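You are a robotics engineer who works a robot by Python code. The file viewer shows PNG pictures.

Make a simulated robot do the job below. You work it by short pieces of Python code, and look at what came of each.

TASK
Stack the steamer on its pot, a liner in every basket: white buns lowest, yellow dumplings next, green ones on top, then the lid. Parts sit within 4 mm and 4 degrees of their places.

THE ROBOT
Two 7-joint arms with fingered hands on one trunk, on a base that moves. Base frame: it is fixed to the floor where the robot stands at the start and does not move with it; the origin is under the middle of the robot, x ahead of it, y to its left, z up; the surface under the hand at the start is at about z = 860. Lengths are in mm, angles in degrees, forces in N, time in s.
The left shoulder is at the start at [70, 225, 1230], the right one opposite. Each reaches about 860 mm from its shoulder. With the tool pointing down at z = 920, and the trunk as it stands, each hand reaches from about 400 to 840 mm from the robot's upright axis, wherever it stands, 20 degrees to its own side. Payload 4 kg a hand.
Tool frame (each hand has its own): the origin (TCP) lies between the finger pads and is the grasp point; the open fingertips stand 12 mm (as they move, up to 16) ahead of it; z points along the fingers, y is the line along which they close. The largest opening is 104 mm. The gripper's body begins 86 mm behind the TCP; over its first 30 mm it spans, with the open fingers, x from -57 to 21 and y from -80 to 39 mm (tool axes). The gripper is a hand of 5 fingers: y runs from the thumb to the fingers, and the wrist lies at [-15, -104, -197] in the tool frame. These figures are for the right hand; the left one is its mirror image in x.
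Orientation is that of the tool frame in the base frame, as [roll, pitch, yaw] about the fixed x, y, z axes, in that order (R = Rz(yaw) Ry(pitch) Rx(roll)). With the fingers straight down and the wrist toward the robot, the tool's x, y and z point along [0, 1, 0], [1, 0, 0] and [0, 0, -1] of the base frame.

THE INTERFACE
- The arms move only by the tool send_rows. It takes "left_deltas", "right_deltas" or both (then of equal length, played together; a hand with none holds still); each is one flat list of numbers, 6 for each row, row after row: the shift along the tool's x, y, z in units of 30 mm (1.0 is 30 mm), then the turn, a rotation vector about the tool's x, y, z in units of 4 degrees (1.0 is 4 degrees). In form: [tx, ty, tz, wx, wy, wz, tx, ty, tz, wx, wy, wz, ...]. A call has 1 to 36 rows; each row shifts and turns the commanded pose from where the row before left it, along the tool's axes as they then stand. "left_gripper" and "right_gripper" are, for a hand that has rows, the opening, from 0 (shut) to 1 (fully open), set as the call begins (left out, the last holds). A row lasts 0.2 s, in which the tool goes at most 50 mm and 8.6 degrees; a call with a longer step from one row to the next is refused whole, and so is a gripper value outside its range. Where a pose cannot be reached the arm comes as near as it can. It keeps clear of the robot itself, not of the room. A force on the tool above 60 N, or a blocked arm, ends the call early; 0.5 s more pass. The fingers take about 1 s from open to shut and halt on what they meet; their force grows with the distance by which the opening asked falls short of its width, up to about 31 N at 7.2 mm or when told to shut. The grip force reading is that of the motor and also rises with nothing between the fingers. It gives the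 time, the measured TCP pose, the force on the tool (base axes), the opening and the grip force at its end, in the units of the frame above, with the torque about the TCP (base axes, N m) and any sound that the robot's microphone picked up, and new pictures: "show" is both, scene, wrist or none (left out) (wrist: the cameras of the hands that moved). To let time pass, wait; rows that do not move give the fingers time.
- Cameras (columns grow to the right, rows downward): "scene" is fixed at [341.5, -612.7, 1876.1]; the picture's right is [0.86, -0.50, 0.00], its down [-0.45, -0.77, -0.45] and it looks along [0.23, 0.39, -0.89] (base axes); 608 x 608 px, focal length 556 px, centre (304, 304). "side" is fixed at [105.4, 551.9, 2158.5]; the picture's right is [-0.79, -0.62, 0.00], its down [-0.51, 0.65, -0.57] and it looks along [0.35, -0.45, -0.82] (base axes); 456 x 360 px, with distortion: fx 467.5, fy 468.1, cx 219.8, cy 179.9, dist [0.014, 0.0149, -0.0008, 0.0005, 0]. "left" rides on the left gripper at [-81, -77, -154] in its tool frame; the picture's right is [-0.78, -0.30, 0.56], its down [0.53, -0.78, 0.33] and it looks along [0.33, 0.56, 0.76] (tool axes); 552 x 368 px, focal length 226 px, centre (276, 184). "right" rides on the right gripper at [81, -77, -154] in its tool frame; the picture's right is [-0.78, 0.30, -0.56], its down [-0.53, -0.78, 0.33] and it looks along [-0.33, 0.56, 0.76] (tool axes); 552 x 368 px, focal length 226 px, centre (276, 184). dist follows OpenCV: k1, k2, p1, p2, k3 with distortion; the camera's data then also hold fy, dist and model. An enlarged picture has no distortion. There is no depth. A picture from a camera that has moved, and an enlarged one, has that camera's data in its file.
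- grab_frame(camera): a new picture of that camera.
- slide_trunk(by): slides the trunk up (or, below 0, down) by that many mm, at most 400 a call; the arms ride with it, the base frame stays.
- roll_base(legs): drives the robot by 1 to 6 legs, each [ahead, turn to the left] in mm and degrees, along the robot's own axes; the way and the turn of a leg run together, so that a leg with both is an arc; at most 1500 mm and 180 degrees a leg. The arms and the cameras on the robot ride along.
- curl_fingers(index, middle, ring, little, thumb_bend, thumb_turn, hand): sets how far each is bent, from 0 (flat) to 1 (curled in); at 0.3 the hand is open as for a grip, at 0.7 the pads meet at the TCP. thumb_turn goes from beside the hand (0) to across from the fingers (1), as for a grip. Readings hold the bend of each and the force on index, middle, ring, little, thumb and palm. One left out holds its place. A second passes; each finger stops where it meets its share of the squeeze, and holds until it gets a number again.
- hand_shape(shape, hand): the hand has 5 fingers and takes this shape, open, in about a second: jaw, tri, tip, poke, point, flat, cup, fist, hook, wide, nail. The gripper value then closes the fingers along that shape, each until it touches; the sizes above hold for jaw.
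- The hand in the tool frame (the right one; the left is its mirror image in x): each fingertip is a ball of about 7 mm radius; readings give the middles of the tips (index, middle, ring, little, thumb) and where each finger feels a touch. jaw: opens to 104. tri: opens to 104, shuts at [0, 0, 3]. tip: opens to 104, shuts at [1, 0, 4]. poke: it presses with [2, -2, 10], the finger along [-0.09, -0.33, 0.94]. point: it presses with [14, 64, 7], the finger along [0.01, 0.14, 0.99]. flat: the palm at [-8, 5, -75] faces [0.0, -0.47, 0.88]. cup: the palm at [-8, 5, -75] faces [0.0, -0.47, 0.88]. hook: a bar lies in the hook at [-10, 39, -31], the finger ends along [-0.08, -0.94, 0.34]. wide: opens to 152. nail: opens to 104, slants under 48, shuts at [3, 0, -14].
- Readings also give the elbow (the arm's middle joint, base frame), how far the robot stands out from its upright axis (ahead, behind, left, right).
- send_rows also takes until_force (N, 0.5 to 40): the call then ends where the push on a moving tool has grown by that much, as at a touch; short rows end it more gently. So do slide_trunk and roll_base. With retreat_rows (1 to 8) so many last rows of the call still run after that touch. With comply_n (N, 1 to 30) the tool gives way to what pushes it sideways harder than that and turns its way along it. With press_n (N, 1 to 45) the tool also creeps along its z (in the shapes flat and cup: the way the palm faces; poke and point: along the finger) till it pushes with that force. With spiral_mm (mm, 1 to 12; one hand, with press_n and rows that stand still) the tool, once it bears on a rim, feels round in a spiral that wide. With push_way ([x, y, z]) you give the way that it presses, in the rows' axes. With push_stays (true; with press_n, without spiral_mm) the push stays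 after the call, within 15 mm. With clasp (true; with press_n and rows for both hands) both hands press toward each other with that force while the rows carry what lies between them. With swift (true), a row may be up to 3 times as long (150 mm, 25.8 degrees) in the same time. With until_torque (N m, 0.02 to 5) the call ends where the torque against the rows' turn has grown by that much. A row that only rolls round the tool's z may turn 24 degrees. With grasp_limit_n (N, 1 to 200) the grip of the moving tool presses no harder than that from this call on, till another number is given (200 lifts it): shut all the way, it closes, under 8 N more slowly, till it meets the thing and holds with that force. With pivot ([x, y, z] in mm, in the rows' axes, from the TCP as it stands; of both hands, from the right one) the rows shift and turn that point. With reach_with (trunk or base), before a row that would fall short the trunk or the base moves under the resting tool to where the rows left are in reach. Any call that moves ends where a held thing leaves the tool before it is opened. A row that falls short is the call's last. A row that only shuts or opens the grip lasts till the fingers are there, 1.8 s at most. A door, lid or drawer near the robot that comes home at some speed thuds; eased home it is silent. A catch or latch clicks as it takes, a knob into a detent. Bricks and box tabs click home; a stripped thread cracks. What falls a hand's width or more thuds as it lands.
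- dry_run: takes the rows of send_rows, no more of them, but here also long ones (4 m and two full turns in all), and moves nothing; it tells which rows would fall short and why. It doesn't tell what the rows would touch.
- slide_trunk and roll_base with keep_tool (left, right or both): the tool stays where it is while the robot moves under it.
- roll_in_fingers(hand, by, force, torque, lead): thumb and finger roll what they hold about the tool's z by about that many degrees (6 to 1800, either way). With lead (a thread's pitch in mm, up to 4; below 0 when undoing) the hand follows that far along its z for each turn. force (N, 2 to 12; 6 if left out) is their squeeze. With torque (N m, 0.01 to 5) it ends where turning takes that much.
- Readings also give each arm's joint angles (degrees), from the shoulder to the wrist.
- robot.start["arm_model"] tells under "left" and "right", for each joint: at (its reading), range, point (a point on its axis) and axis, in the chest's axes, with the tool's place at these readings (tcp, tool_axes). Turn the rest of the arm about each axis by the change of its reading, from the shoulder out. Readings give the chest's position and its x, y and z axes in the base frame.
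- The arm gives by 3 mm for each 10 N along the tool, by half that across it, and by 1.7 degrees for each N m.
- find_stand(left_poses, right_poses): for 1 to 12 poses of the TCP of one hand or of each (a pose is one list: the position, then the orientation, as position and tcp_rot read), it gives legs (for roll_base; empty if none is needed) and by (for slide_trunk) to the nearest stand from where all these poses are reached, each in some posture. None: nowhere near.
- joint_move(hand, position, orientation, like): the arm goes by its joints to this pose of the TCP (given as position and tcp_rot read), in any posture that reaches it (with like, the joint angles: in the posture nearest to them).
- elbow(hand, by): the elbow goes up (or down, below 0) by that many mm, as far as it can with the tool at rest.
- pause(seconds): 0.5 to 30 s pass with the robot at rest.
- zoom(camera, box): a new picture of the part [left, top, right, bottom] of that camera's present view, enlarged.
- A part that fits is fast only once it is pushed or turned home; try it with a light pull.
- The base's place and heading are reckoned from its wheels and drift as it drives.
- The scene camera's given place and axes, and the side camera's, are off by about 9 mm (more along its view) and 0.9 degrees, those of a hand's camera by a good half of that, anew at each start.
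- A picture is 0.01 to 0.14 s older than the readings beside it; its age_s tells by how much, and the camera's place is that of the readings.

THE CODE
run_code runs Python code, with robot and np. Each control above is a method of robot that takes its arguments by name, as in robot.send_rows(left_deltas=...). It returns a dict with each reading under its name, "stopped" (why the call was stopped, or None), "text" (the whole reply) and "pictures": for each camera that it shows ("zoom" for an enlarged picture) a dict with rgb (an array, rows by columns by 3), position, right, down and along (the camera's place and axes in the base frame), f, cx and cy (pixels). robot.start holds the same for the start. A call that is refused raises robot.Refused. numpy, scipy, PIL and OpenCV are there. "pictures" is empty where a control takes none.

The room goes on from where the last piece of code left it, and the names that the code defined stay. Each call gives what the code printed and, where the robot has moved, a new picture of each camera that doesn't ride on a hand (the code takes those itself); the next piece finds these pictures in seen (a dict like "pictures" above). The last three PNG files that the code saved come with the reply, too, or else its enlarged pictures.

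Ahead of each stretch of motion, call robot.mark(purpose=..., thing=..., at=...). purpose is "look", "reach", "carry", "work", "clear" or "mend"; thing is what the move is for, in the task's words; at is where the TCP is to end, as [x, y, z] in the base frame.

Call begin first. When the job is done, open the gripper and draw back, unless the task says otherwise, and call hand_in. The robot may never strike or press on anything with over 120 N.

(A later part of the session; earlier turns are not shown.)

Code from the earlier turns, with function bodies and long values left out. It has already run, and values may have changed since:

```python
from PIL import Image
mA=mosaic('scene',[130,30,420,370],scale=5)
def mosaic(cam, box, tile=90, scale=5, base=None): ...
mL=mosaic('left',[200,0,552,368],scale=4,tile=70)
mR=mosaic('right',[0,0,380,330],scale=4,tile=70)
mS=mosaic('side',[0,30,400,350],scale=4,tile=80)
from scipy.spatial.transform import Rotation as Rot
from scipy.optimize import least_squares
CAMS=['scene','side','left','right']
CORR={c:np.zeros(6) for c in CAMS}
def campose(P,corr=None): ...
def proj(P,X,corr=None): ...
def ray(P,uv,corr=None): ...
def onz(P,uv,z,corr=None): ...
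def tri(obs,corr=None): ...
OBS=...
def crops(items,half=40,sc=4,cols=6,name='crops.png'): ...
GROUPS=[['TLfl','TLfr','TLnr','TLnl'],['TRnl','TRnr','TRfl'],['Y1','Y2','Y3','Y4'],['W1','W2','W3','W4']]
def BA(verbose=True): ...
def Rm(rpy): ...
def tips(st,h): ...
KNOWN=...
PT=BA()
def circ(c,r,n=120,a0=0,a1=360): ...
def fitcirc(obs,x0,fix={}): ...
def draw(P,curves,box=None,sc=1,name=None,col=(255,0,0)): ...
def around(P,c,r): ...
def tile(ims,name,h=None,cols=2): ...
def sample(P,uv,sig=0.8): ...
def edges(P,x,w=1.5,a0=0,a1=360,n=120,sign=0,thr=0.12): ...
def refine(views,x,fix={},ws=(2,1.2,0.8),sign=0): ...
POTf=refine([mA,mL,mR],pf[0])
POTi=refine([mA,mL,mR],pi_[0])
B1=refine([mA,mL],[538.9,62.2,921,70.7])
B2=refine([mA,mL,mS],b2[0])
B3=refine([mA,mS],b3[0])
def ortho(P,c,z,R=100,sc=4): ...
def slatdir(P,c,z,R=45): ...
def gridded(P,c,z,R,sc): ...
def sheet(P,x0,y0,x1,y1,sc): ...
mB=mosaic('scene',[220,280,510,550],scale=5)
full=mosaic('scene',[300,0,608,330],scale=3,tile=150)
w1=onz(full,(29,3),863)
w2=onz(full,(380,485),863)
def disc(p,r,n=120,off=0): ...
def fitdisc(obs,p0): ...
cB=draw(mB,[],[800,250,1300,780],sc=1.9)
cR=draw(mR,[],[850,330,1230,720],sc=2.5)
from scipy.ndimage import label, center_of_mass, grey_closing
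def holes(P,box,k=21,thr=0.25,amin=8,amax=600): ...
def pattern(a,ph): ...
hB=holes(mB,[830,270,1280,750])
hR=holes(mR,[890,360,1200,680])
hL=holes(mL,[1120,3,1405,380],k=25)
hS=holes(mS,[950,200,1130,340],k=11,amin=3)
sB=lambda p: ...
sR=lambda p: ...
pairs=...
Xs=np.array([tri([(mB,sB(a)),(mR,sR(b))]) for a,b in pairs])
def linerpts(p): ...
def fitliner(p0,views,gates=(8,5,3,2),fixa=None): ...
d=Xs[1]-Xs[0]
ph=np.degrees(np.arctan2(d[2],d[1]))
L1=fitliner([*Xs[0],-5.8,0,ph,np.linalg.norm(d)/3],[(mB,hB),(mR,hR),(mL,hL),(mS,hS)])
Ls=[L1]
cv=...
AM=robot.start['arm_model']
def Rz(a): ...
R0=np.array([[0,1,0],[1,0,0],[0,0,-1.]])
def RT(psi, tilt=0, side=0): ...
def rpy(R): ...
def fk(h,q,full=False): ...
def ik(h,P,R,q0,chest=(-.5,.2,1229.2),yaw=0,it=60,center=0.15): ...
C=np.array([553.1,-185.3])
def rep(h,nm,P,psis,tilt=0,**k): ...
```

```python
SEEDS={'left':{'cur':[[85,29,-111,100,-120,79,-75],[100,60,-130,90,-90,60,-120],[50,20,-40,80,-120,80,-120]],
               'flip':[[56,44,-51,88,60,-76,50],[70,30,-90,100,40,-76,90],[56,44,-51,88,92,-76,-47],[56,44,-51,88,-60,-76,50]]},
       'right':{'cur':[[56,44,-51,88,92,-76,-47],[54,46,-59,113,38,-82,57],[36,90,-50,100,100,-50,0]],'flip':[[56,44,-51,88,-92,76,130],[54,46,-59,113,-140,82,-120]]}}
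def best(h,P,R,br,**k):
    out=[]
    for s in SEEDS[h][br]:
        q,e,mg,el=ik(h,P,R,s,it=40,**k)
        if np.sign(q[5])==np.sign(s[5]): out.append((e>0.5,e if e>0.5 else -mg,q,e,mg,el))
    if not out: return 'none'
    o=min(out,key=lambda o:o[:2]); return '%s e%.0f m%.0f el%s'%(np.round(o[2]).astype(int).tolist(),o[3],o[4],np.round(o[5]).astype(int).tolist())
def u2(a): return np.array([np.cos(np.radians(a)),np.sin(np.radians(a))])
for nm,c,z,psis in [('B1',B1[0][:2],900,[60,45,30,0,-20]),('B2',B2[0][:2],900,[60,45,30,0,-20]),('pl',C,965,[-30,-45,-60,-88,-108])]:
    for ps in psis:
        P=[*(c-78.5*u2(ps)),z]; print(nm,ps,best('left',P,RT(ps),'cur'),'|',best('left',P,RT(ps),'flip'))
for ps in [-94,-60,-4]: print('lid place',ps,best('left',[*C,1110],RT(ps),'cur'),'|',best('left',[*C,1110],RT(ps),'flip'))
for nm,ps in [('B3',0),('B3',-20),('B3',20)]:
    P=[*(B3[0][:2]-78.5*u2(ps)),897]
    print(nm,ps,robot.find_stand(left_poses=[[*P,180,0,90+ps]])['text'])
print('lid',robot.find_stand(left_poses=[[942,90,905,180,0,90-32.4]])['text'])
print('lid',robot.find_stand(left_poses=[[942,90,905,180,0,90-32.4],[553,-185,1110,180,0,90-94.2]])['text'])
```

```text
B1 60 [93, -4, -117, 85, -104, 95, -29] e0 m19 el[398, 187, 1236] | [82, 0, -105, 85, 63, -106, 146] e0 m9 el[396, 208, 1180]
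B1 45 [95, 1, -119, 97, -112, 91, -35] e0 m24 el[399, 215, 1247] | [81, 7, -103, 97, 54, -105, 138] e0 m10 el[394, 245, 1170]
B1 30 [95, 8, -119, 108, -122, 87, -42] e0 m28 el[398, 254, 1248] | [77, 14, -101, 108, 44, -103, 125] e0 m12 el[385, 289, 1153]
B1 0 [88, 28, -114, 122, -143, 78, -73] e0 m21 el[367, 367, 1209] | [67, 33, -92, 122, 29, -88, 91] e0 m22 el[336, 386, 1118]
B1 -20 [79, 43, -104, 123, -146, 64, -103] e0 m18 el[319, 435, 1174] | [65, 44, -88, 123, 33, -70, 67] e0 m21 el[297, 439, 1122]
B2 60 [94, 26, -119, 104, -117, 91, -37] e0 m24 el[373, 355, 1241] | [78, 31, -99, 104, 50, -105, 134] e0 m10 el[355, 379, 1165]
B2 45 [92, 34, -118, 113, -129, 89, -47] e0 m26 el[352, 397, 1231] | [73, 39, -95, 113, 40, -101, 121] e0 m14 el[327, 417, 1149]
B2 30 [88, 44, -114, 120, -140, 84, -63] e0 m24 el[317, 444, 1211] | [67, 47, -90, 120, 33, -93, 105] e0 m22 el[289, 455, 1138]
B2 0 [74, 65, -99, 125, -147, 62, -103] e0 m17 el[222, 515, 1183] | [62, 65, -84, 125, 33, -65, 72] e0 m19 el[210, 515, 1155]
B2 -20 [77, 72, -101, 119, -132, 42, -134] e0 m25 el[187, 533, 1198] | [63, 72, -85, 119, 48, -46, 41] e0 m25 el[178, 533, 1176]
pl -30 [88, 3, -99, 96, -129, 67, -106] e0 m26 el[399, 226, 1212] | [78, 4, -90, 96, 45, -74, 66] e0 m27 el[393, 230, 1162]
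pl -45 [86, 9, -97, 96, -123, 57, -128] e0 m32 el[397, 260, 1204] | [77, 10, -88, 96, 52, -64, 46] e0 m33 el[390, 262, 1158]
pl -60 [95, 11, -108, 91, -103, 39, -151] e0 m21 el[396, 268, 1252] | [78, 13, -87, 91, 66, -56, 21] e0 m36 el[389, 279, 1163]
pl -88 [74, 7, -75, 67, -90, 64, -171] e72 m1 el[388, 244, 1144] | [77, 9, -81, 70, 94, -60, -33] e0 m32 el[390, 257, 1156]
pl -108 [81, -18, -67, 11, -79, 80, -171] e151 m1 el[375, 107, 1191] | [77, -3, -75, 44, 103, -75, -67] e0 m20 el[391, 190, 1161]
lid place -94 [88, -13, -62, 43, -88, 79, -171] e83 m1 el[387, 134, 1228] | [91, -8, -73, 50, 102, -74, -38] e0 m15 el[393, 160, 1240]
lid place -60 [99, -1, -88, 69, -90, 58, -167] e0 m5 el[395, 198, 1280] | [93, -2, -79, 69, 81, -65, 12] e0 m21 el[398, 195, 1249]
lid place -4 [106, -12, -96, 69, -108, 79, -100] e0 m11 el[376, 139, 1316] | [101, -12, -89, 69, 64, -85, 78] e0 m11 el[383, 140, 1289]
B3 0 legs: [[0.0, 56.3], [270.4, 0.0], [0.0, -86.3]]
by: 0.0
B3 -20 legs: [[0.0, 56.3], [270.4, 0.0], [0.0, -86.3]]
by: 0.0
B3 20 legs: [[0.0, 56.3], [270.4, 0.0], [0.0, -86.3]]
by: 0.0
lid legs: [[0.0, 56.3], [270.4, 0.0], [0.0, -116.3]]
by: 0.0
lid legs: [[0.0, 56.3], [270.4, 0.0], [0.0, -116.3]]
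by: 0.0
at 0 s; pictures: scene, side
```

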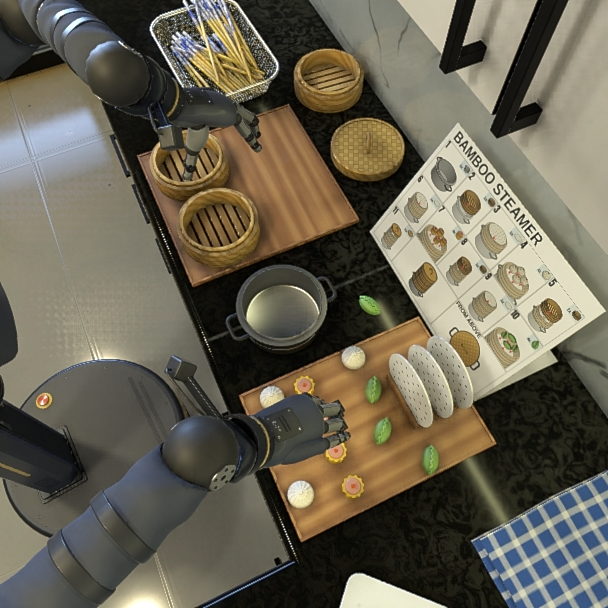

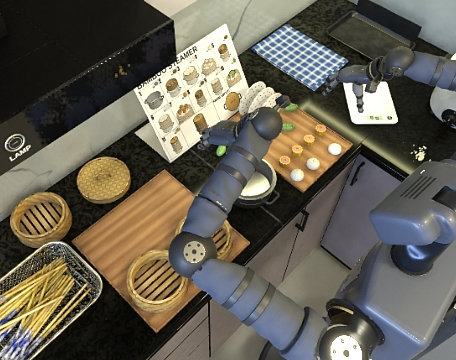

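```python
ST=dict(robot.start); LOG=[]
def upd(r):
    for k,v in r.items():
        if k not in('pictures',): ST[k]=v
    LOG.append({k:v for k,v in r.items() if k!='pictures'}); return r
def par(R):
    a=Rot.from_matrix(R@R0.T).as_euler('ZYX',degrees=True); return np.array([a[0],-a[1],a[2]])
def cur(h): return np.r_[ST[h+'_position'],par(Rm(ST[h+'_tcp_rot']))]
def W6(*a):
    v=np.concatenate([np.atleast_1d(x) for x in a]).astype(float); return np.r_[v,np.zeros(6-len(v))]
def path(start,wps,v=200,blend=40,acc=500,wmax=38,n=None):
    pts=[np.array(start,float)]+[np.array(w,float) for w in wps]
    vs=list(v) if np.ndim(v) else [v]*len(wps); bs=list(blend) if np.ndim(blend) else [blend]*len(wps)
    K=200/wmax
    def L(a,b): return max(np.linalg.norm((b-a)[:3]),K*np.linalg.norm((b-a)[3:]),1e-6)
    D=[pts[0]];V=[vs[0]]
    for i in range(1,len(pts)):
        a,b=pts[i-1],pts[i]
        if i<len(pts)-1:
            c=pts[i+1]; f1=min(bs[i-1]/L(a,b),.5 if i>1 else .95); f2=min(bs[i-1]/L(b,c),.5 if i<len(pts)-2 else .9)
            p0=b+(a-b)*f1;p2=b+(c-b)*f2; s=D[-1]
            for t in np.linspace(0,1,41)[1:]: D.append(s+(p0-s)*t);V.append(vs[i-1])
            for t in np.linspace(0,1,41)[1:]: D.append((1-t)**2*p0+2*t*(1-t)*b+t*t*p2);V.append(vs[i-1]*(1-t)+vs[i]*t)
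        else:
            s=D[-1]
            for t in np.linspace(0,1,61)[1:]: D.append(s+(b-s)*t);V.append(vs[i-1])
    D=np.array(D);V=np.array(V,float)
    Rs=Rot.from_matrix(np.array([RT(*d[3:]) for d in D]))
    ds=np.maximum(np.maximum(np.linalg.norm(np.diff(D[:,:3],axis=0),axis=1),K*np.degrees((Rs[:-1].inv()*Rs[1:]).magnitude())),1e-7)
    V[0]=V[-1]=0
    for i in range(1,len(V)): V[i]=min(V[i],np.sqrt(V[i-1]**2+2*acc*ds[i-1]))
    for i in range(len(V)-2,-1,-1): V[i]=min(V[i],np.sqrt(V[i+1]**2+2*acc*ds[i]))
    T=np.r_[0,np.cumsum(2*ds/np.maximum(V[1:]+V[:-1],1e-6))]
    N=max(int(np.ceil(T[-1]/0.2-1e-6)),n or 1)
    ts=np.linspace(0,T[-1],N+1)
    return np.stack([np.interp(ts,T,D[:,k]) for k in range(6)],1)
def rows(tr):
    out=[]
    for a,b in zip(tr[:-1],tr[1:]):
        Ra,Rb=RT(*a[3:]),RT(*b[3:])
        out+=list(Ra.T@(b-a)[:3]/30)+list(np.degrees(Rot.from_matrix(Ra.T@Rb).as_rotvec())/4)
    return [float(x) for x in out]
def brief(r,hs=('left','right')):
    print('t',r.get('time'),'stopped',r.get('stopped'))
    for h in hs:
        print(' ',h,cur(h),'F',ST[h+'_ft_force'],'T',ST[h+'_ft_torque'],'w',ST[h+'_width'],'gf',ST[h+'_gripper_force'],'ff',ST[h+'_finger forces'])
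        print('     q',ST[h+'_joint angles'],'elb',ST[h+'_elbow'],'tips',ST[h+'_fingertips'])
    known=('left_','right_','time','trunk','robot x','stands','chest','at ')
    for l in r['text'].split('\n'):
        if not l.startswith(known): print('  >',l)
def send(trs,dry=False,pad_front={},**kw):
    trs={h:np.vstack([np.repeat(t[:1],pad_front.get(h,0),0),t]) for h,t in trs.items()}
    N=max(len(t) for t in trs.values())
    a={h+'_deltas':rows(np.vstack([t,np.repeat(t[-1:],N-len(t),0)])) for h,t in trs.items()}
    if dry:
        r=robot.dry_run(**a); print(N-1,'rows:',r['text']); return r
    r=upd(robot.send_rows(**a,**kw)); brief(r,list(trs)); return r
def go(h,wps,v=200,blend=40,dry=False,grip=None,wait=0,acc=500,**kw):
    tr=path(cur(h),wps,v,blend,acc)
    if grip is not None: kw[h+'_gripper']=float(np.clip(grip/104,0,1))
    return send({h:tr},dry,{h:wait},**kw)
def grip(h,w,n=1,**kw):
    kw[h+'_gripper']=float(np.clip(w/104,0,1)); r=upd(robot.send_rows(**{h+'_deltas':[0.]*6*n},**kw)); brief(r,[h]); return r
def mark(p,t,at): robot.mark(purpose=p,thing=t,at=[round(float(x),1) for x in at[:3]])
gB1=W6(B1[0][:2]-78.5*u2(43),902,43,5)
pre=gB1+[0,0,55,0,0,0]
print(cur('left'),gB1)
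send({'left':np.array([cur('left'),(cur('left')+pre)/2,pre,gB1,gB1+[0,0,70,0,0,0],W6(C-78.5*u2(0),1000,0,5),W6(C-78.5*u2(-45.2),1000,-45.2,5),W6(C-78.5*u2(-45.2),964,-45.2,5)])},dry=True)
```

```text
[ 536.5  -45.9 1210.     0.1   -0.1    0. ] [480.48   8.52 902.    43.     5.     0.  ]
7 rows: every row is in reach
left fingertips at the last pose, as now bent (base frame): [[534.0, -175.0, 966.0], [547.0, -164.0, 965.0], [560.0, -152.0, 969.0], [567.0, -138.0, 988.0], [456.0, -88.0, 957.0]]
at 0 s; pictures: scene, side
```

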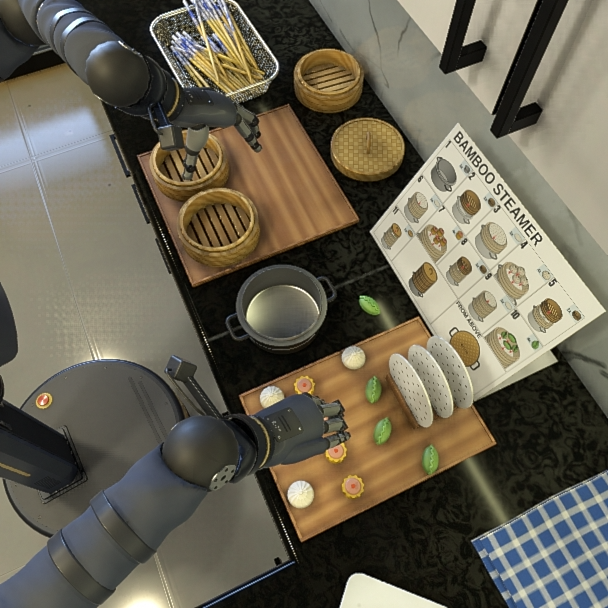

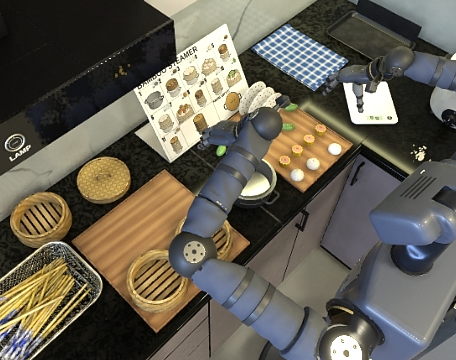

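```python
mark('reach','first basket',gB1)
r=upd(robot.hand_shape(shape='tri',hand='left')); brief(r,['left'])
r=go('left',[pre],grip=45,show='wrist')
```

```text
t 0.9 stopped None
  left [ 536.4  -45.9 1210.     0.1   -0.1    0. ] F [-0.1, -0.4, 0.7] T [0.01, 0.03, 0.0] w 102.3 gf 0.1 ff [0.0, 0.0, 0.0, 0.0, 0.1, 0.1]
     q [105.9, 10.3, -77.4, 91.0, -110.9, 98.4, -103.1] elb [382.9, 264.5, 1323.1] tips [[-8.1, 58.0, 2.9], [9.4, 58.3, 3.8], [24.9, -7.7, -50.0], [36.0, -8.2, -55.0], [0.1, -58.5, 1.6]]
t 3.1 stopped None
  left [479.3    8.7  953.4   42.82   5.2   -0.2 ] F [0.2, -0.8, -0.4] T [-0.01, -0.01, -0.01] w 44.8 gf 0.2 ff [0.0, 0.1, 0.0, 0.0, 0.1, 0.1]
     q [92.1, 4.6, -108.0, 102.5, -118.1, 105.5, -38.8] elb [401.7, 233.3, 1234.8] tips [[-8.4, 28.2, 4.4], [8.0, 29.4, 3.0], [25.6, -7.3, -55.2], [36.2, -8.4, -61.0], [0.2, -30.2, 2.4]]
  > left joints allow a turn about the tool's z of: [110.0, -230.0]
at 3 s; pictures: scene, side
```

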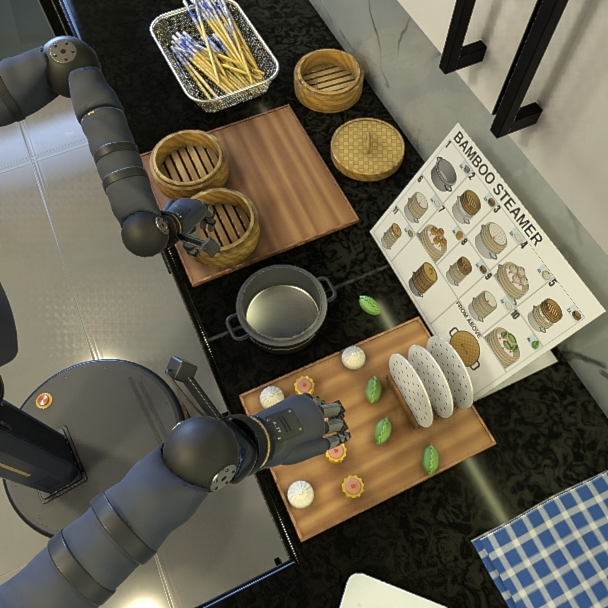

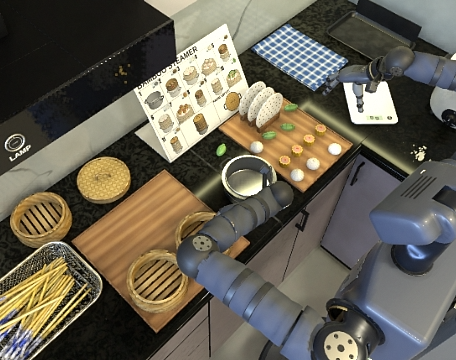

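```python
print(r['text'])
g=robot.grab_frame(camera='left'); print(g.keys(), g['text']); print(r['pictures']['left']['position'], g['pictures']['left']['position'])
mL2=mosaic('left',[150,0,552,368],scale=4,tile=70)
Image.fromarray(mL2['rgb']).save('a1.png')
mS2=mosaic('side',[150,60,370,310],scale=6,tile=70)
Image.fromarray(mS2['rgb']).save('a2.png')
mA2=mosaic('scene',[110,110,280,290],scale=6)
Image.fromarray(mA2['rgb']).save('a3.png')
```

```text
time: 3.1
left_position: [479.3, 8.7, 953.4]
left_tcp_rot: [174.8, 0.2, 132.8]
left_ft_force: [0.2, -0.8, -0.4]
left_ft_torque: [-0.01, -0.01, -0.01]
left_width: 44.8
left_gripper_force: 0.2
left_shape: tri
left_bend: [0.53, 0.53, 0.95, 0.96, 0.52, 1.0]
left_finger forces: [0.0, 0.1, 0.0, 0.0, 0.1, 0.1]
left_fingertips: [[-8.4, 28.2, 4.4], [8.0, 29.4, 3.0], [25.6, -7.3, -55.2], [36.2, -8.4, -61.0], [0.2, -30.2, 2.4]]
left_joint angles: [92.1, 4.6, -108.0, 102.5, -118.1, 105.5, -38.8]
left_elbow: [401.7, 233.3, 1234.8]
right_position: [421.8, -458.1, 1142.9]
right_tcp_rot: [180.0, -0.1, 90.0]
right_ft_force: [-0.5, 0.0, -0.4]
right_ft_torque: [-0.04, -0.02, 0.0]
right_width: 103.7
right_gripper_force: 0.1
right_shape: jaw
right_bend: [0.3, 0.3, 0.3, 0.3, 0.3, 0.97]
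right_finger forces: [0.0, 0.0, 0.0, 0.0, 0.0, 0.0]
right_fingertips: [[6.2, 57.9, 2.7], [-10.5, 59.7, 4.2], [-27.8, 59.3, 0.1], [-43.4, 57.5, -19.4], [-0.1, -59.3, 2.3]]
right_joint angles: [36.5, 113.1, -29.7, 117.6, 99.5, -53.7, 18.3]
right_elbow: [11.4, -533.1, 1338.7]
left joints allow a turn about the tool's z of: [110.0, -230.0]
trunk travel left (down, up): [-725.0, 215.0]
robot x, y, heading: [-3.2, -1.2, -0.1]
stands out: [529.0, 270.0, 308.0, 604.0]
chest position: [-0.7, -0.3, 1229.5]
chest axes: [[1.0, 0.0, 0.0], [0.0, 1.0, 0.0006], [0.0, -0.0006, 1.0]]
dict_keys(['stopped', 'text', 'taken', 'pictures']) taken
[ 467.8 -111.2 1100.5] [ 467.8 -111.2 1100.5]
at 3 s; pictures: a1.png, a2.png, a3.png
```

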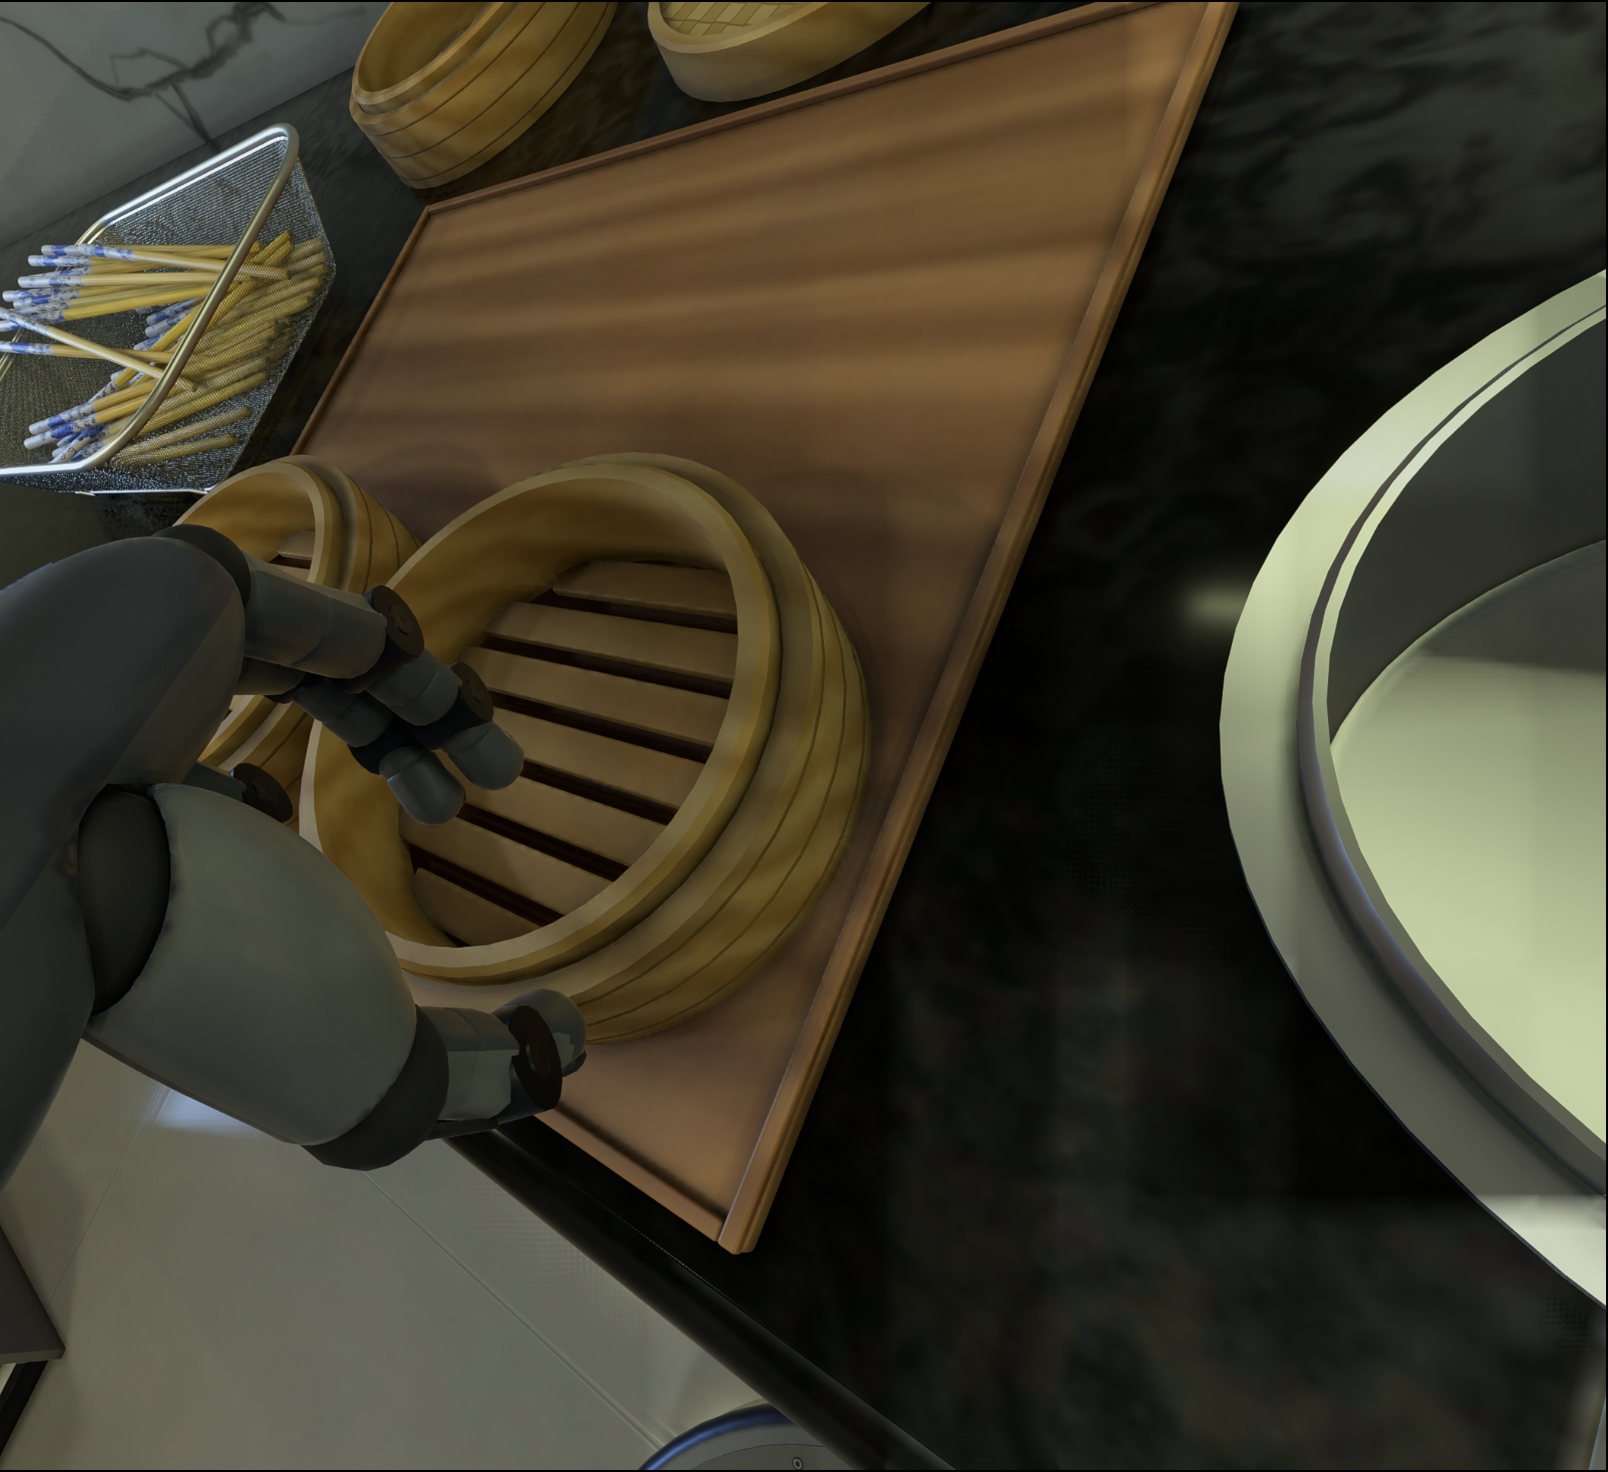

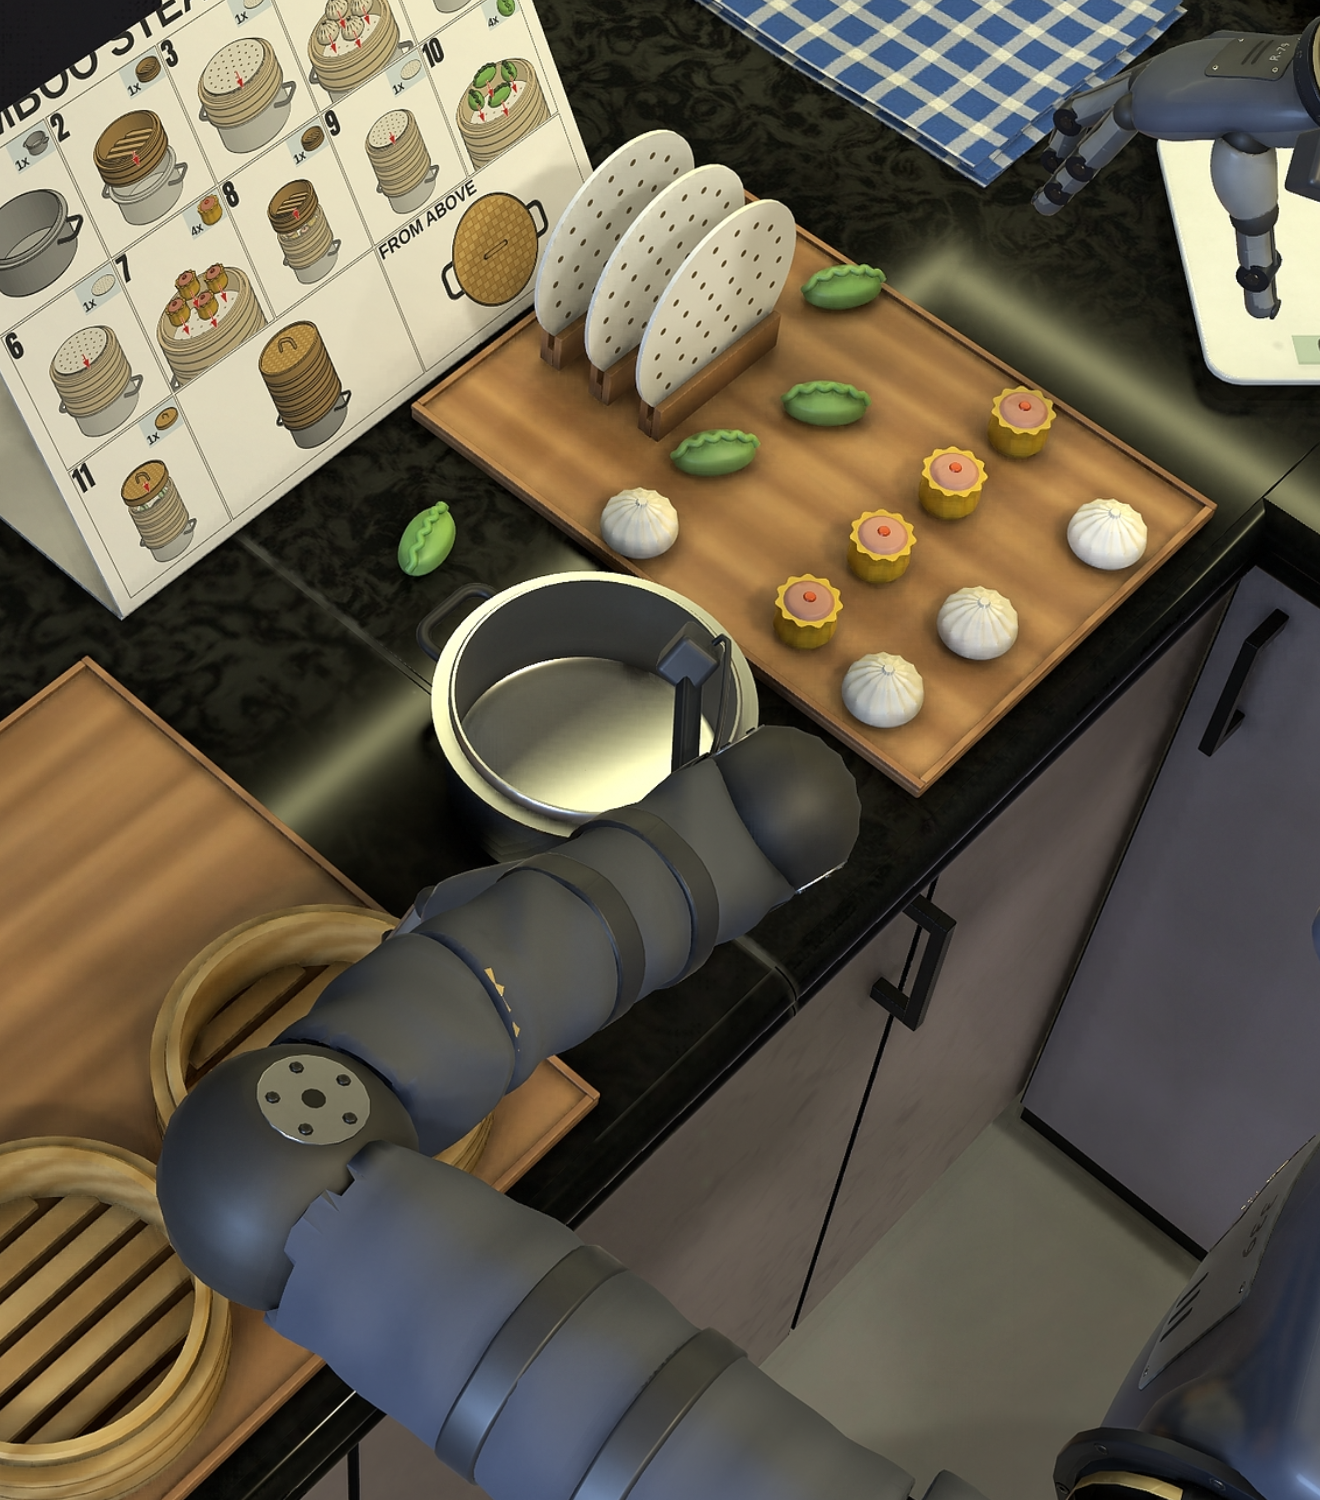

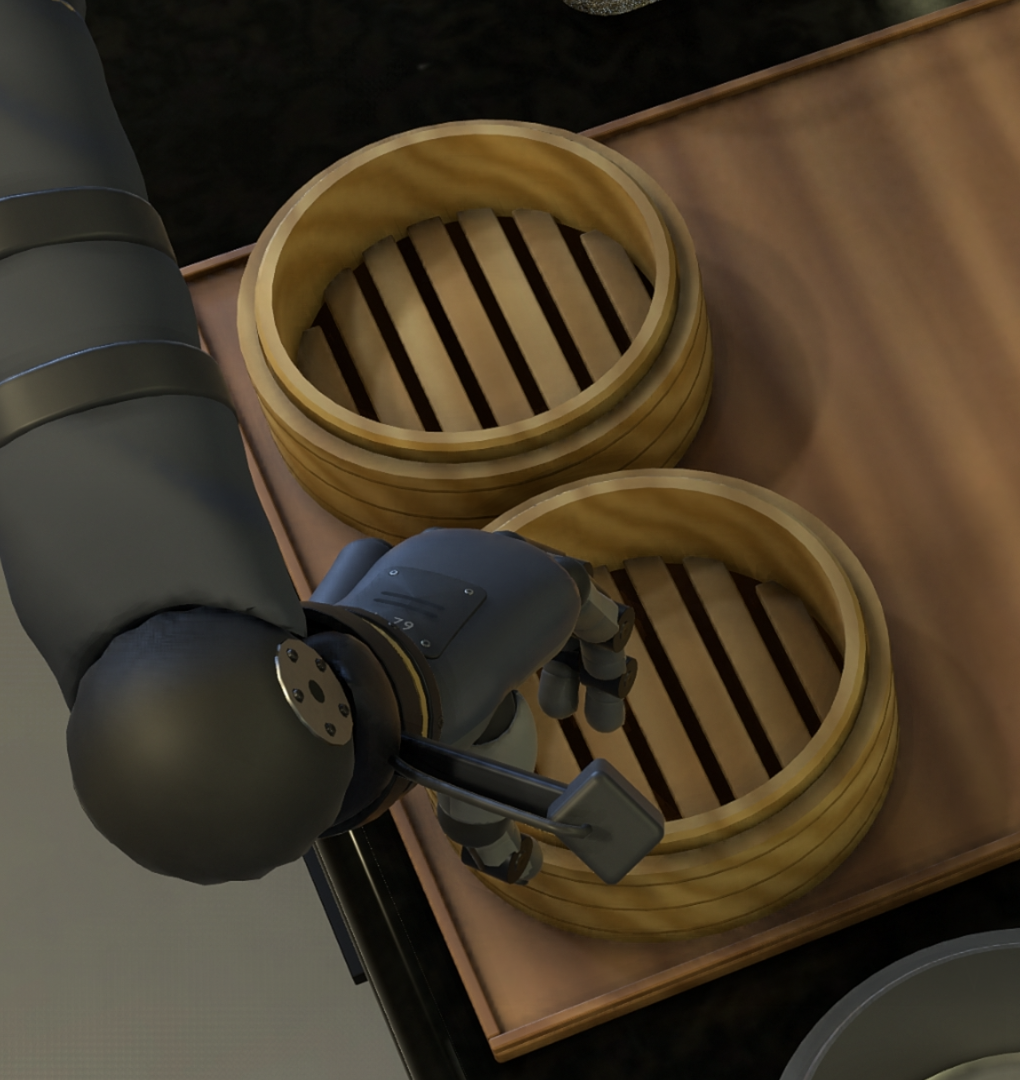

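```python
CIR={}  # name: [x(4), [(P,uv)]]
def addcirc(nm,x,views,ws=(2,1.0)):
    obs=CIR[nm][1] if nm in CIR else []
    for v in views:
        P=v[0] if isinstance(v,tuple) else v; a=v[1:3] if isinstance(v,tuple) else (0,360)
        y=np.array(x,float)
        for w in ws:
            e=edges(P,y,w,*a,n=90); y,r=fitcirc([(P,e)],y,{2:x[2],3:x[3]})
        q=onz(P,e,y[2]); ok=np.abs(np.hypot(q[:,0]-y[0],q[:,1]-y[1])-y[3])<0.4
        print(nm,P['cam'],y[:2]-x[:2],ok.sum()); obs.append((P,e[ok][::2]))
    CIR[nm]=[np.array(x,float),obs]
addcirc('potf',POTf[0],[mA,mL,mR,(mS2,-60,130),(mL2,40,150)])
addcirc('poti',POTi[0],[mA,mL,mR,(mS2,-60,130),(mL2,40,150)])
addcirc('B1',np.array([538,62,921,71.2]),[mA,mL,(mL2,-150,60)])
addcirc('B2',np.array([556.5,242.7,922,71.2]),[mA2,mL,mS])
addcirc('B3',B3[0],[mA,mS])
hS2=holes(mS2,[530,130,800,420],k=15,amin=4)
for li,L in enumerate(Ls):
    X=linerpts(L[0])
    for i in range(19,37,2):
        o=[]
        for P,h in [(mB,hB),(mR,hR),(mL,hL),(mS2,hS2)]:
            d=np.linalg.norm(h-proj(P,X[i]),axis=1)
            if d.min()<2.2: o.append((P,tuple(h[d.argmin()])))
        if len(o)>=3: OBS['L%d_%d'%(li,i)]=o
OBS['TLfl'].append((mL2,(427,205)))
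OBS['TRfl'].append((mS2,(411,407)))
OBS['W4'].append((mS2,(641,501)))
print(len(OBS), proj(mL2,PT['TLfl']),proj(mL2,PT['TLnr']),proj(mS2,PT['W4']))
CGROUPS=[['B1','B2']]
def BA2(verbose=True):
    global PT
    names=list(OBS);cn=list(CIR)
    views=[]
    for o in list(OBS.values())+[c[1] for c in CIR.values()]:
        for P,_ in o:
            k=(P['cam'],tuple(np.round(P['position'],2)))
            if P['cam'] in('left','right') and k not in views: views.append(k)
    x0=np.concatenate([CORR[c] for c in CAMS]+[tri(OBS[n]) for n in names]+[CIR[n][0] for n in cn]+[np.zeros(6*len(views))])
    n1=24+3*len(names);n2=n1+4*len(cn)
    allP={}
    for o in list(OBS.values())+[c[1] for c in CIR.values()]+[[(k[0],0) for k in KNOWN]]:
        for P,_ in o: allP[id(P)]=P
    def res(x):
        co={c:x[6*i:6*i+6] for i,c in enumerate(CAMS)}; r=[]; pose={}
        for i,P in allP.items():
            k=(P['cam'],tuple(np.round(P['position'],2))); c=co[P['cam']]
            if k in views: j=views.index(k); c=c+x[n2+6*j:n2+6*j+6]
            pose[i]=campose(P,{P['cam']:c})
        def pj(P,X):
            t,R=pose[id(P)];q=(X-t)@R;return np.array([P['cx'],P['cy']])+P['f']*q[:2]/q[2]
        for c in CAMS:
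            k=1 if c in('scene','side') else 0.55
            r.append(co[c]/(k*np.array([5,5,8,.52,.52,.52])))
        r.append((x[n2:].reshape(-1,6)/[.3,.3,.3,.04,.04,.04]).ravel())
        pt={n:x[24+3*i:27+3*i] for i,n in enumerate(names)}
        for n in names:
            for P,uv in OBS[n]: r.append((pj(P,pt[n])-uv)/(0.6 if n[0]=='L' else 1.5 if n[0] in 'TS' else 1))
        for g in GROUPS:
            zs=np.array([pt[n][2] for n in g]); r.append((zs-zs.mean())/0.3)
        cc={n:x[n1+4*i:n1+4*i+4] for i,n in enumerate(cn)}
        for n in cn:
            for P,uv in CIR[n][1]:
                t,R=pose[id(P)]; d=np.c_[(uv-[P['cx'],P['cy']])/P['f'],np.ones(len(uv))]@R.T
                q=t+d*((cc[n][2]-t[2])/d[:,2])[:,None]; r.append((np.hypot(*(q[:,:2]-cc[n][:2]).T)-cc[n][3])/0.7)
        for g in CGROUPS: r.append((cc[g[0]][2:]-cc[g[1]][2:])/0.3)
        r.append((cc['potf'][:2]-cc['poti'][:2])/0.2)
        for P,uv,X,s in KNOWN: r.append((pj(P,X)-uv)/s)
        return np.concatenate(r)
    s=least_squares(res,x0,loss='soft_l1',f_scale=1.5,max_nfev=25,x_scale='jac'); x=s.x
    sd=np.sqrt(np.diag(np.linalg.inv(s.jac.T@s.jac)))
    for i,c in enumerate(CAMS): CORR[c]=x[6*i:6*i+6].copy(); print(c,CORR[c],sd[6*i:6*i+6])
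    PT={n:x[24+3*i:27+3*i] for i,n in enumerate(names)}
    for i,n in enumerate(names):
        if n[0]!='L' and verbose: print(n,PT[n],sd[24+3*i:27+3*i])
    for i,n in enumerate(cn): CIR[n][0]=x[n1+4*i:n1+4*i+4].copy(); print(n,CIR[n][0],sd[n1+4*i:n1+4*i+4])
    print('views',x[n2:].reshape(-1,6),'rms',np.sqrt(np.mean(s.fun**2)))
import time;t0=time.time();BA2();print(time.time()-t0)
```

```text
potf scene [-0.05 -0.3 ] 79
potf left [-0.2   0.24] 90
potf right [ 0.49 -0.14] 69
potf side [ 0.09 -1.94] 83
potf left [-3.69  0.79] 87
poti scene [-0.05 -0.08] 66
poti left [-0.25  0.2 ] 88
poti right [ 0.41 -0.16] 78
poti side [ 0.01 -1.86] 75
poti left [-1.71  0.5 ] 22
B1 scene [-0.24 -0.64] 88
B1 left [-0.33 -0.27] 71
B1 left [-2.72  0.83] 54
B2 scene [0.18 1.18] 85
B2 left [0.46 1.15] 49
B2 side [ 0.57 -0.45] 73
B3 scene [ 0.01 -0.01] 75
B3 side [0.04 0.02] 79
31 [428.72 202.74] [ 736.8  1239.89] [641.49 502.54]
scene [  5.65  -4.33 -12.62  -0.3    0.21   0.36] [1.57 1.23 1.48 0.07 0.08 0.09]
side [ 1.7  -0.45  1.83 -0.03  0.28 -0.75] [2.17 2.11 2.52 0.09 0.09 0.09]
left [ 3.09  1.9   3.12 -0.17 -0.13 -0.19] [0.68 0.57 0.73 0.09 0.08 0.09]
right [ 2.69  1.26  1.52 -0.1  -0.19 -0.13] [0.82 0.8  0.88 0.11 0.1  0.09]
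TLfl [852.22 310.67 872.97] [1.4  1.75 1.51]
TLfr [814.18 -65.28 872.95] [1.15 1.05 1.52]
TLnr [426.45 -25.59 873.05] [0.72 0.97 1.52]
TLnl [465.38 349.62 873.05] [1.12 1.54 1.51]
TRnl [ 399.78 -287.03  873.11] [0.66 0.69 1.6 ]
TRnr [ 372.6  -562.68  873.2 ] [0.95 1.08 1.6 ]
TRfl [ 788.17 -326.35  873.11] [1.19 0.8  1.58]
Y1 [ 512.19 -338.69  898.14] [0.7  0.6  1.46]
Y2 [ 505.25 -404.56  898.01] [0.83 0.73 1.47]
Y3 [ 498.52 -470.15  898.  ] [0.81 0.76 1.46]
Y4 [ 491.88 -536.09  898.  ] [0.88 0.87 1.46]
W1 [ 450.03 -324.49  899.47] [0.61 0.6  1.39]
W2 [ 433.82 -397.22  899.44] [0.73 0.72 1.4 ]
W3 [ 409.1  -499.54  899.42] [0.78 0.85 1.39]
W4 [ 625.23 -334.59  899.47] [0.81 0.6  1.37]
SHbl [ 819.87 -102.55  867.29] [1.35 1.05 1.93]
potf [ 551.75 -185.97  930.76   87.32] [0.54 0.49 1.18 0.18]
poti [ 551.7  -185.94  938.7    75.07] [0.54 0.49 1.17 0.16]
B1 [535.62  60.59 922.52  71.16] [0.62 0.79 1.21 0.16]
B2 [554.39 244.   922.6   71.2 ] [0.86 1.12 1.22 0.17]
B3 [974.22 320.16 915.24  71.2 ] [1.4  1.69 1.49 0.18]
views [[ 0.06 -0.23 -0.07  0.01 -0.   -0.01]
 [-0.03  0.26  0.08 -0.01  0.    0.01]
 [ 0.03  0.01  0.01 -0.   -0.   -0.  ]] rms 0.2872945348891032
8.62054967880249
at 3 s; pictures: none, as the robot has not moved
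```

```python
C=CIR['potf'][0][:2].copy()
gB1=W6(CIR['B1'][0][:2]-78.5*u2(43),903,43,5)
mark('reach','first basket',gB1)
r=go('left',[gB1],v=120,acc=300)
print(gB1)
```

```text
t 4.4 stopped None
  left [479.     7.7  906.5   43.09   5.1    0.1 ] F [-0.3, -1.0, 0.1] T [0.0, 0.02, -0.01] w 44.8 gf 0.1 ff [0.0, 0.1, 0.0, 0.1, 0.1, 0.0]
     q [87.6, 2.9, -112.0, 98.9, -121.8, 102.3, -37.0] elb [395.4, 223.7, 1206.7] tips [[-8.4, 28.2, 4.4], [8.0, 29.4, 3.0], [25.6, -7.3, -55.2], [36.2, -8.4, -61.0], [0.2, -30.2, 2.4]]
  > left joints allow a turn about the tool's z of: [110.0, -240.0]
[478.21   7.06 903.    43.     5.     0.  ]
at 4 s; pictures: scene, side
```

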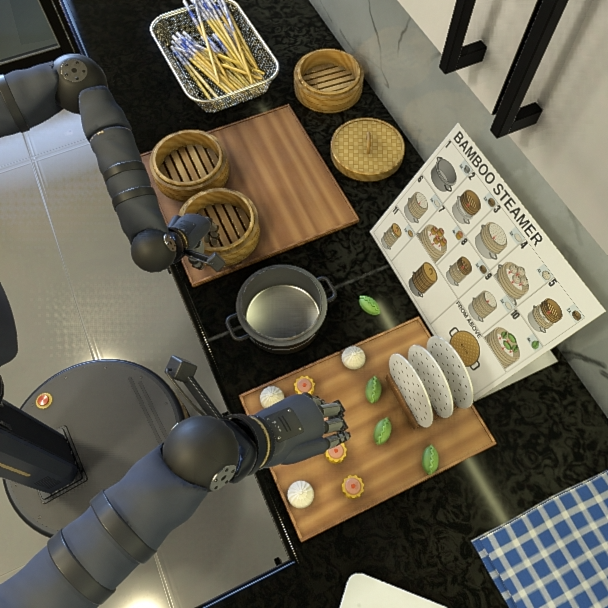

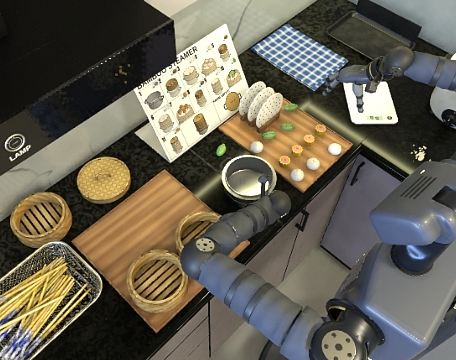

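```python
CMD={'left':np.array([479.39,6.88,906.6,43.18,4.8,0.2]),'right':np.array([421.6,-457.4,1142.9,0,0,0])}
def send(trs,dry=False,pad_front={},tail=0,**kw):
    trs={h:np.vstack([np.repeat(t[:1],pad_front.get(h,0),0),t]) for h,t in trs.items()}
    N=max(len(t) for t in trs.values())+tail
    a={h+'_deltas':rows(np.vstack([t,np.repeat(t[-1:],N-len(t),0)])) for h,t in trs.items()}
    if dry:
        r=robot.dry_run(**a); print(N-1,'rows:',r['text'].split('\n')[:-1] if 'fingertips' in r['text'] else r['text']); return r
    r=upd(robot.send_rows(**a,**kw))
    for h,t in trs.items():
        CMD[h]=t[-1].copy() if not r['stopped'] else cur(h)
    brief(r,list(trs))
    for h,t in trs.items(): print('   err',h,cur(h)-t[-1],N-1,'rows')
    return r
def go(h,wps,v=200,blend=40,dry=False,grip=None,wait=0,acc=400,**kw):
    tr=path(CMD[h],wps,v,blend,acc)
    if grip is not None: kw[h+'_gripper']=float(np.clip(grip/104,0,1))
    return send({h:tr},dry,{h:wait},**kw)
r=grip('left',0); print(r['text'][:900])
mL3=mosaic('left',[150,60,440,330],scale=4,tile=70)
Image.fromarray(mL3['rgb']).save('a1.png')
```

```text
t 6.5 stopped None
  left [479.4    7.9  907.    43.09   5.1    0.1 ] F [-0.6, -0.7, 0.0] T [-0.01, 0.0, -0.02] w 9.8 gf 31.4 ff [2.2, 2.4, 0.0, 0.0, 4.8, 0.0]
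     q [87.6, 2.9, -112.0, 98.9, -121.7, 102.3, -37.0] elb [395.4, 223.7, 1206.7] tips [[-8.4, 8.2, 3.9], [8.3, 8.8, 4.6], [25.6, -7.3, -55.2], [36.4, -7.6, -61.5], [-0.1, -17.1, 2.5]]
  > left joints allow a turn about the tool's z of: [110.0, -240.0]
time: 6.5
left_position: [479.4, 7.9, 907.0]
left_tcp_rot: [174.9, -0.1, 133.1]
left_ft_force: [-0.6, -0.7, 0.0]
left_mean force: [0.03, 0.17, 0.07]
left_ft_torque: [-0.01, 0.0, -0.02]
left_width: 9.8
left_gripper_force: 31.4
left_shape: tri
left_bend: [0.7, 0.69, 0.95, 0.96, 0.63, 1.0]
left_finger forces: [2.2, 2.4, 0.0, 0.0, 4.8, 0.0]
left_fingertips: [[-8.4, 8.2, 3.9], [8.3, 8.8, 4.6], [25.6, -7.3, -55.2], [36.4, -7.6, -61.5], [-0.1, -17.1, 2.5]]
left_touch: [[-9.5, 2.4, 3.0], [9.7, 2.4, 2.6], -, -, [-0.8, -10.4, 3.1]]
left_joint angles: [87.6, 2.9, -112.0, 98.9, -121.7, 102.3, -37.0]
left_elbow: [395.4, 223.7, 1206.7]
right_position: [421.8, -457.6, 1142.2]
right_tcp_rot: [180.0, 0.0, 90.0]
right_ft_force: [-0.9, 0.1, 0.9]
right_mean force: [-0.26, 0.08, -0.04]
right_ft_torque: [0.01, -0.02, -0.01]
right_width: 103.7
right_gripper_force: 0.0
right_shape: jaw
right_bend: [0.3, 0.3, 0.
at 7 s; pictures: scene, side, a1.png
```

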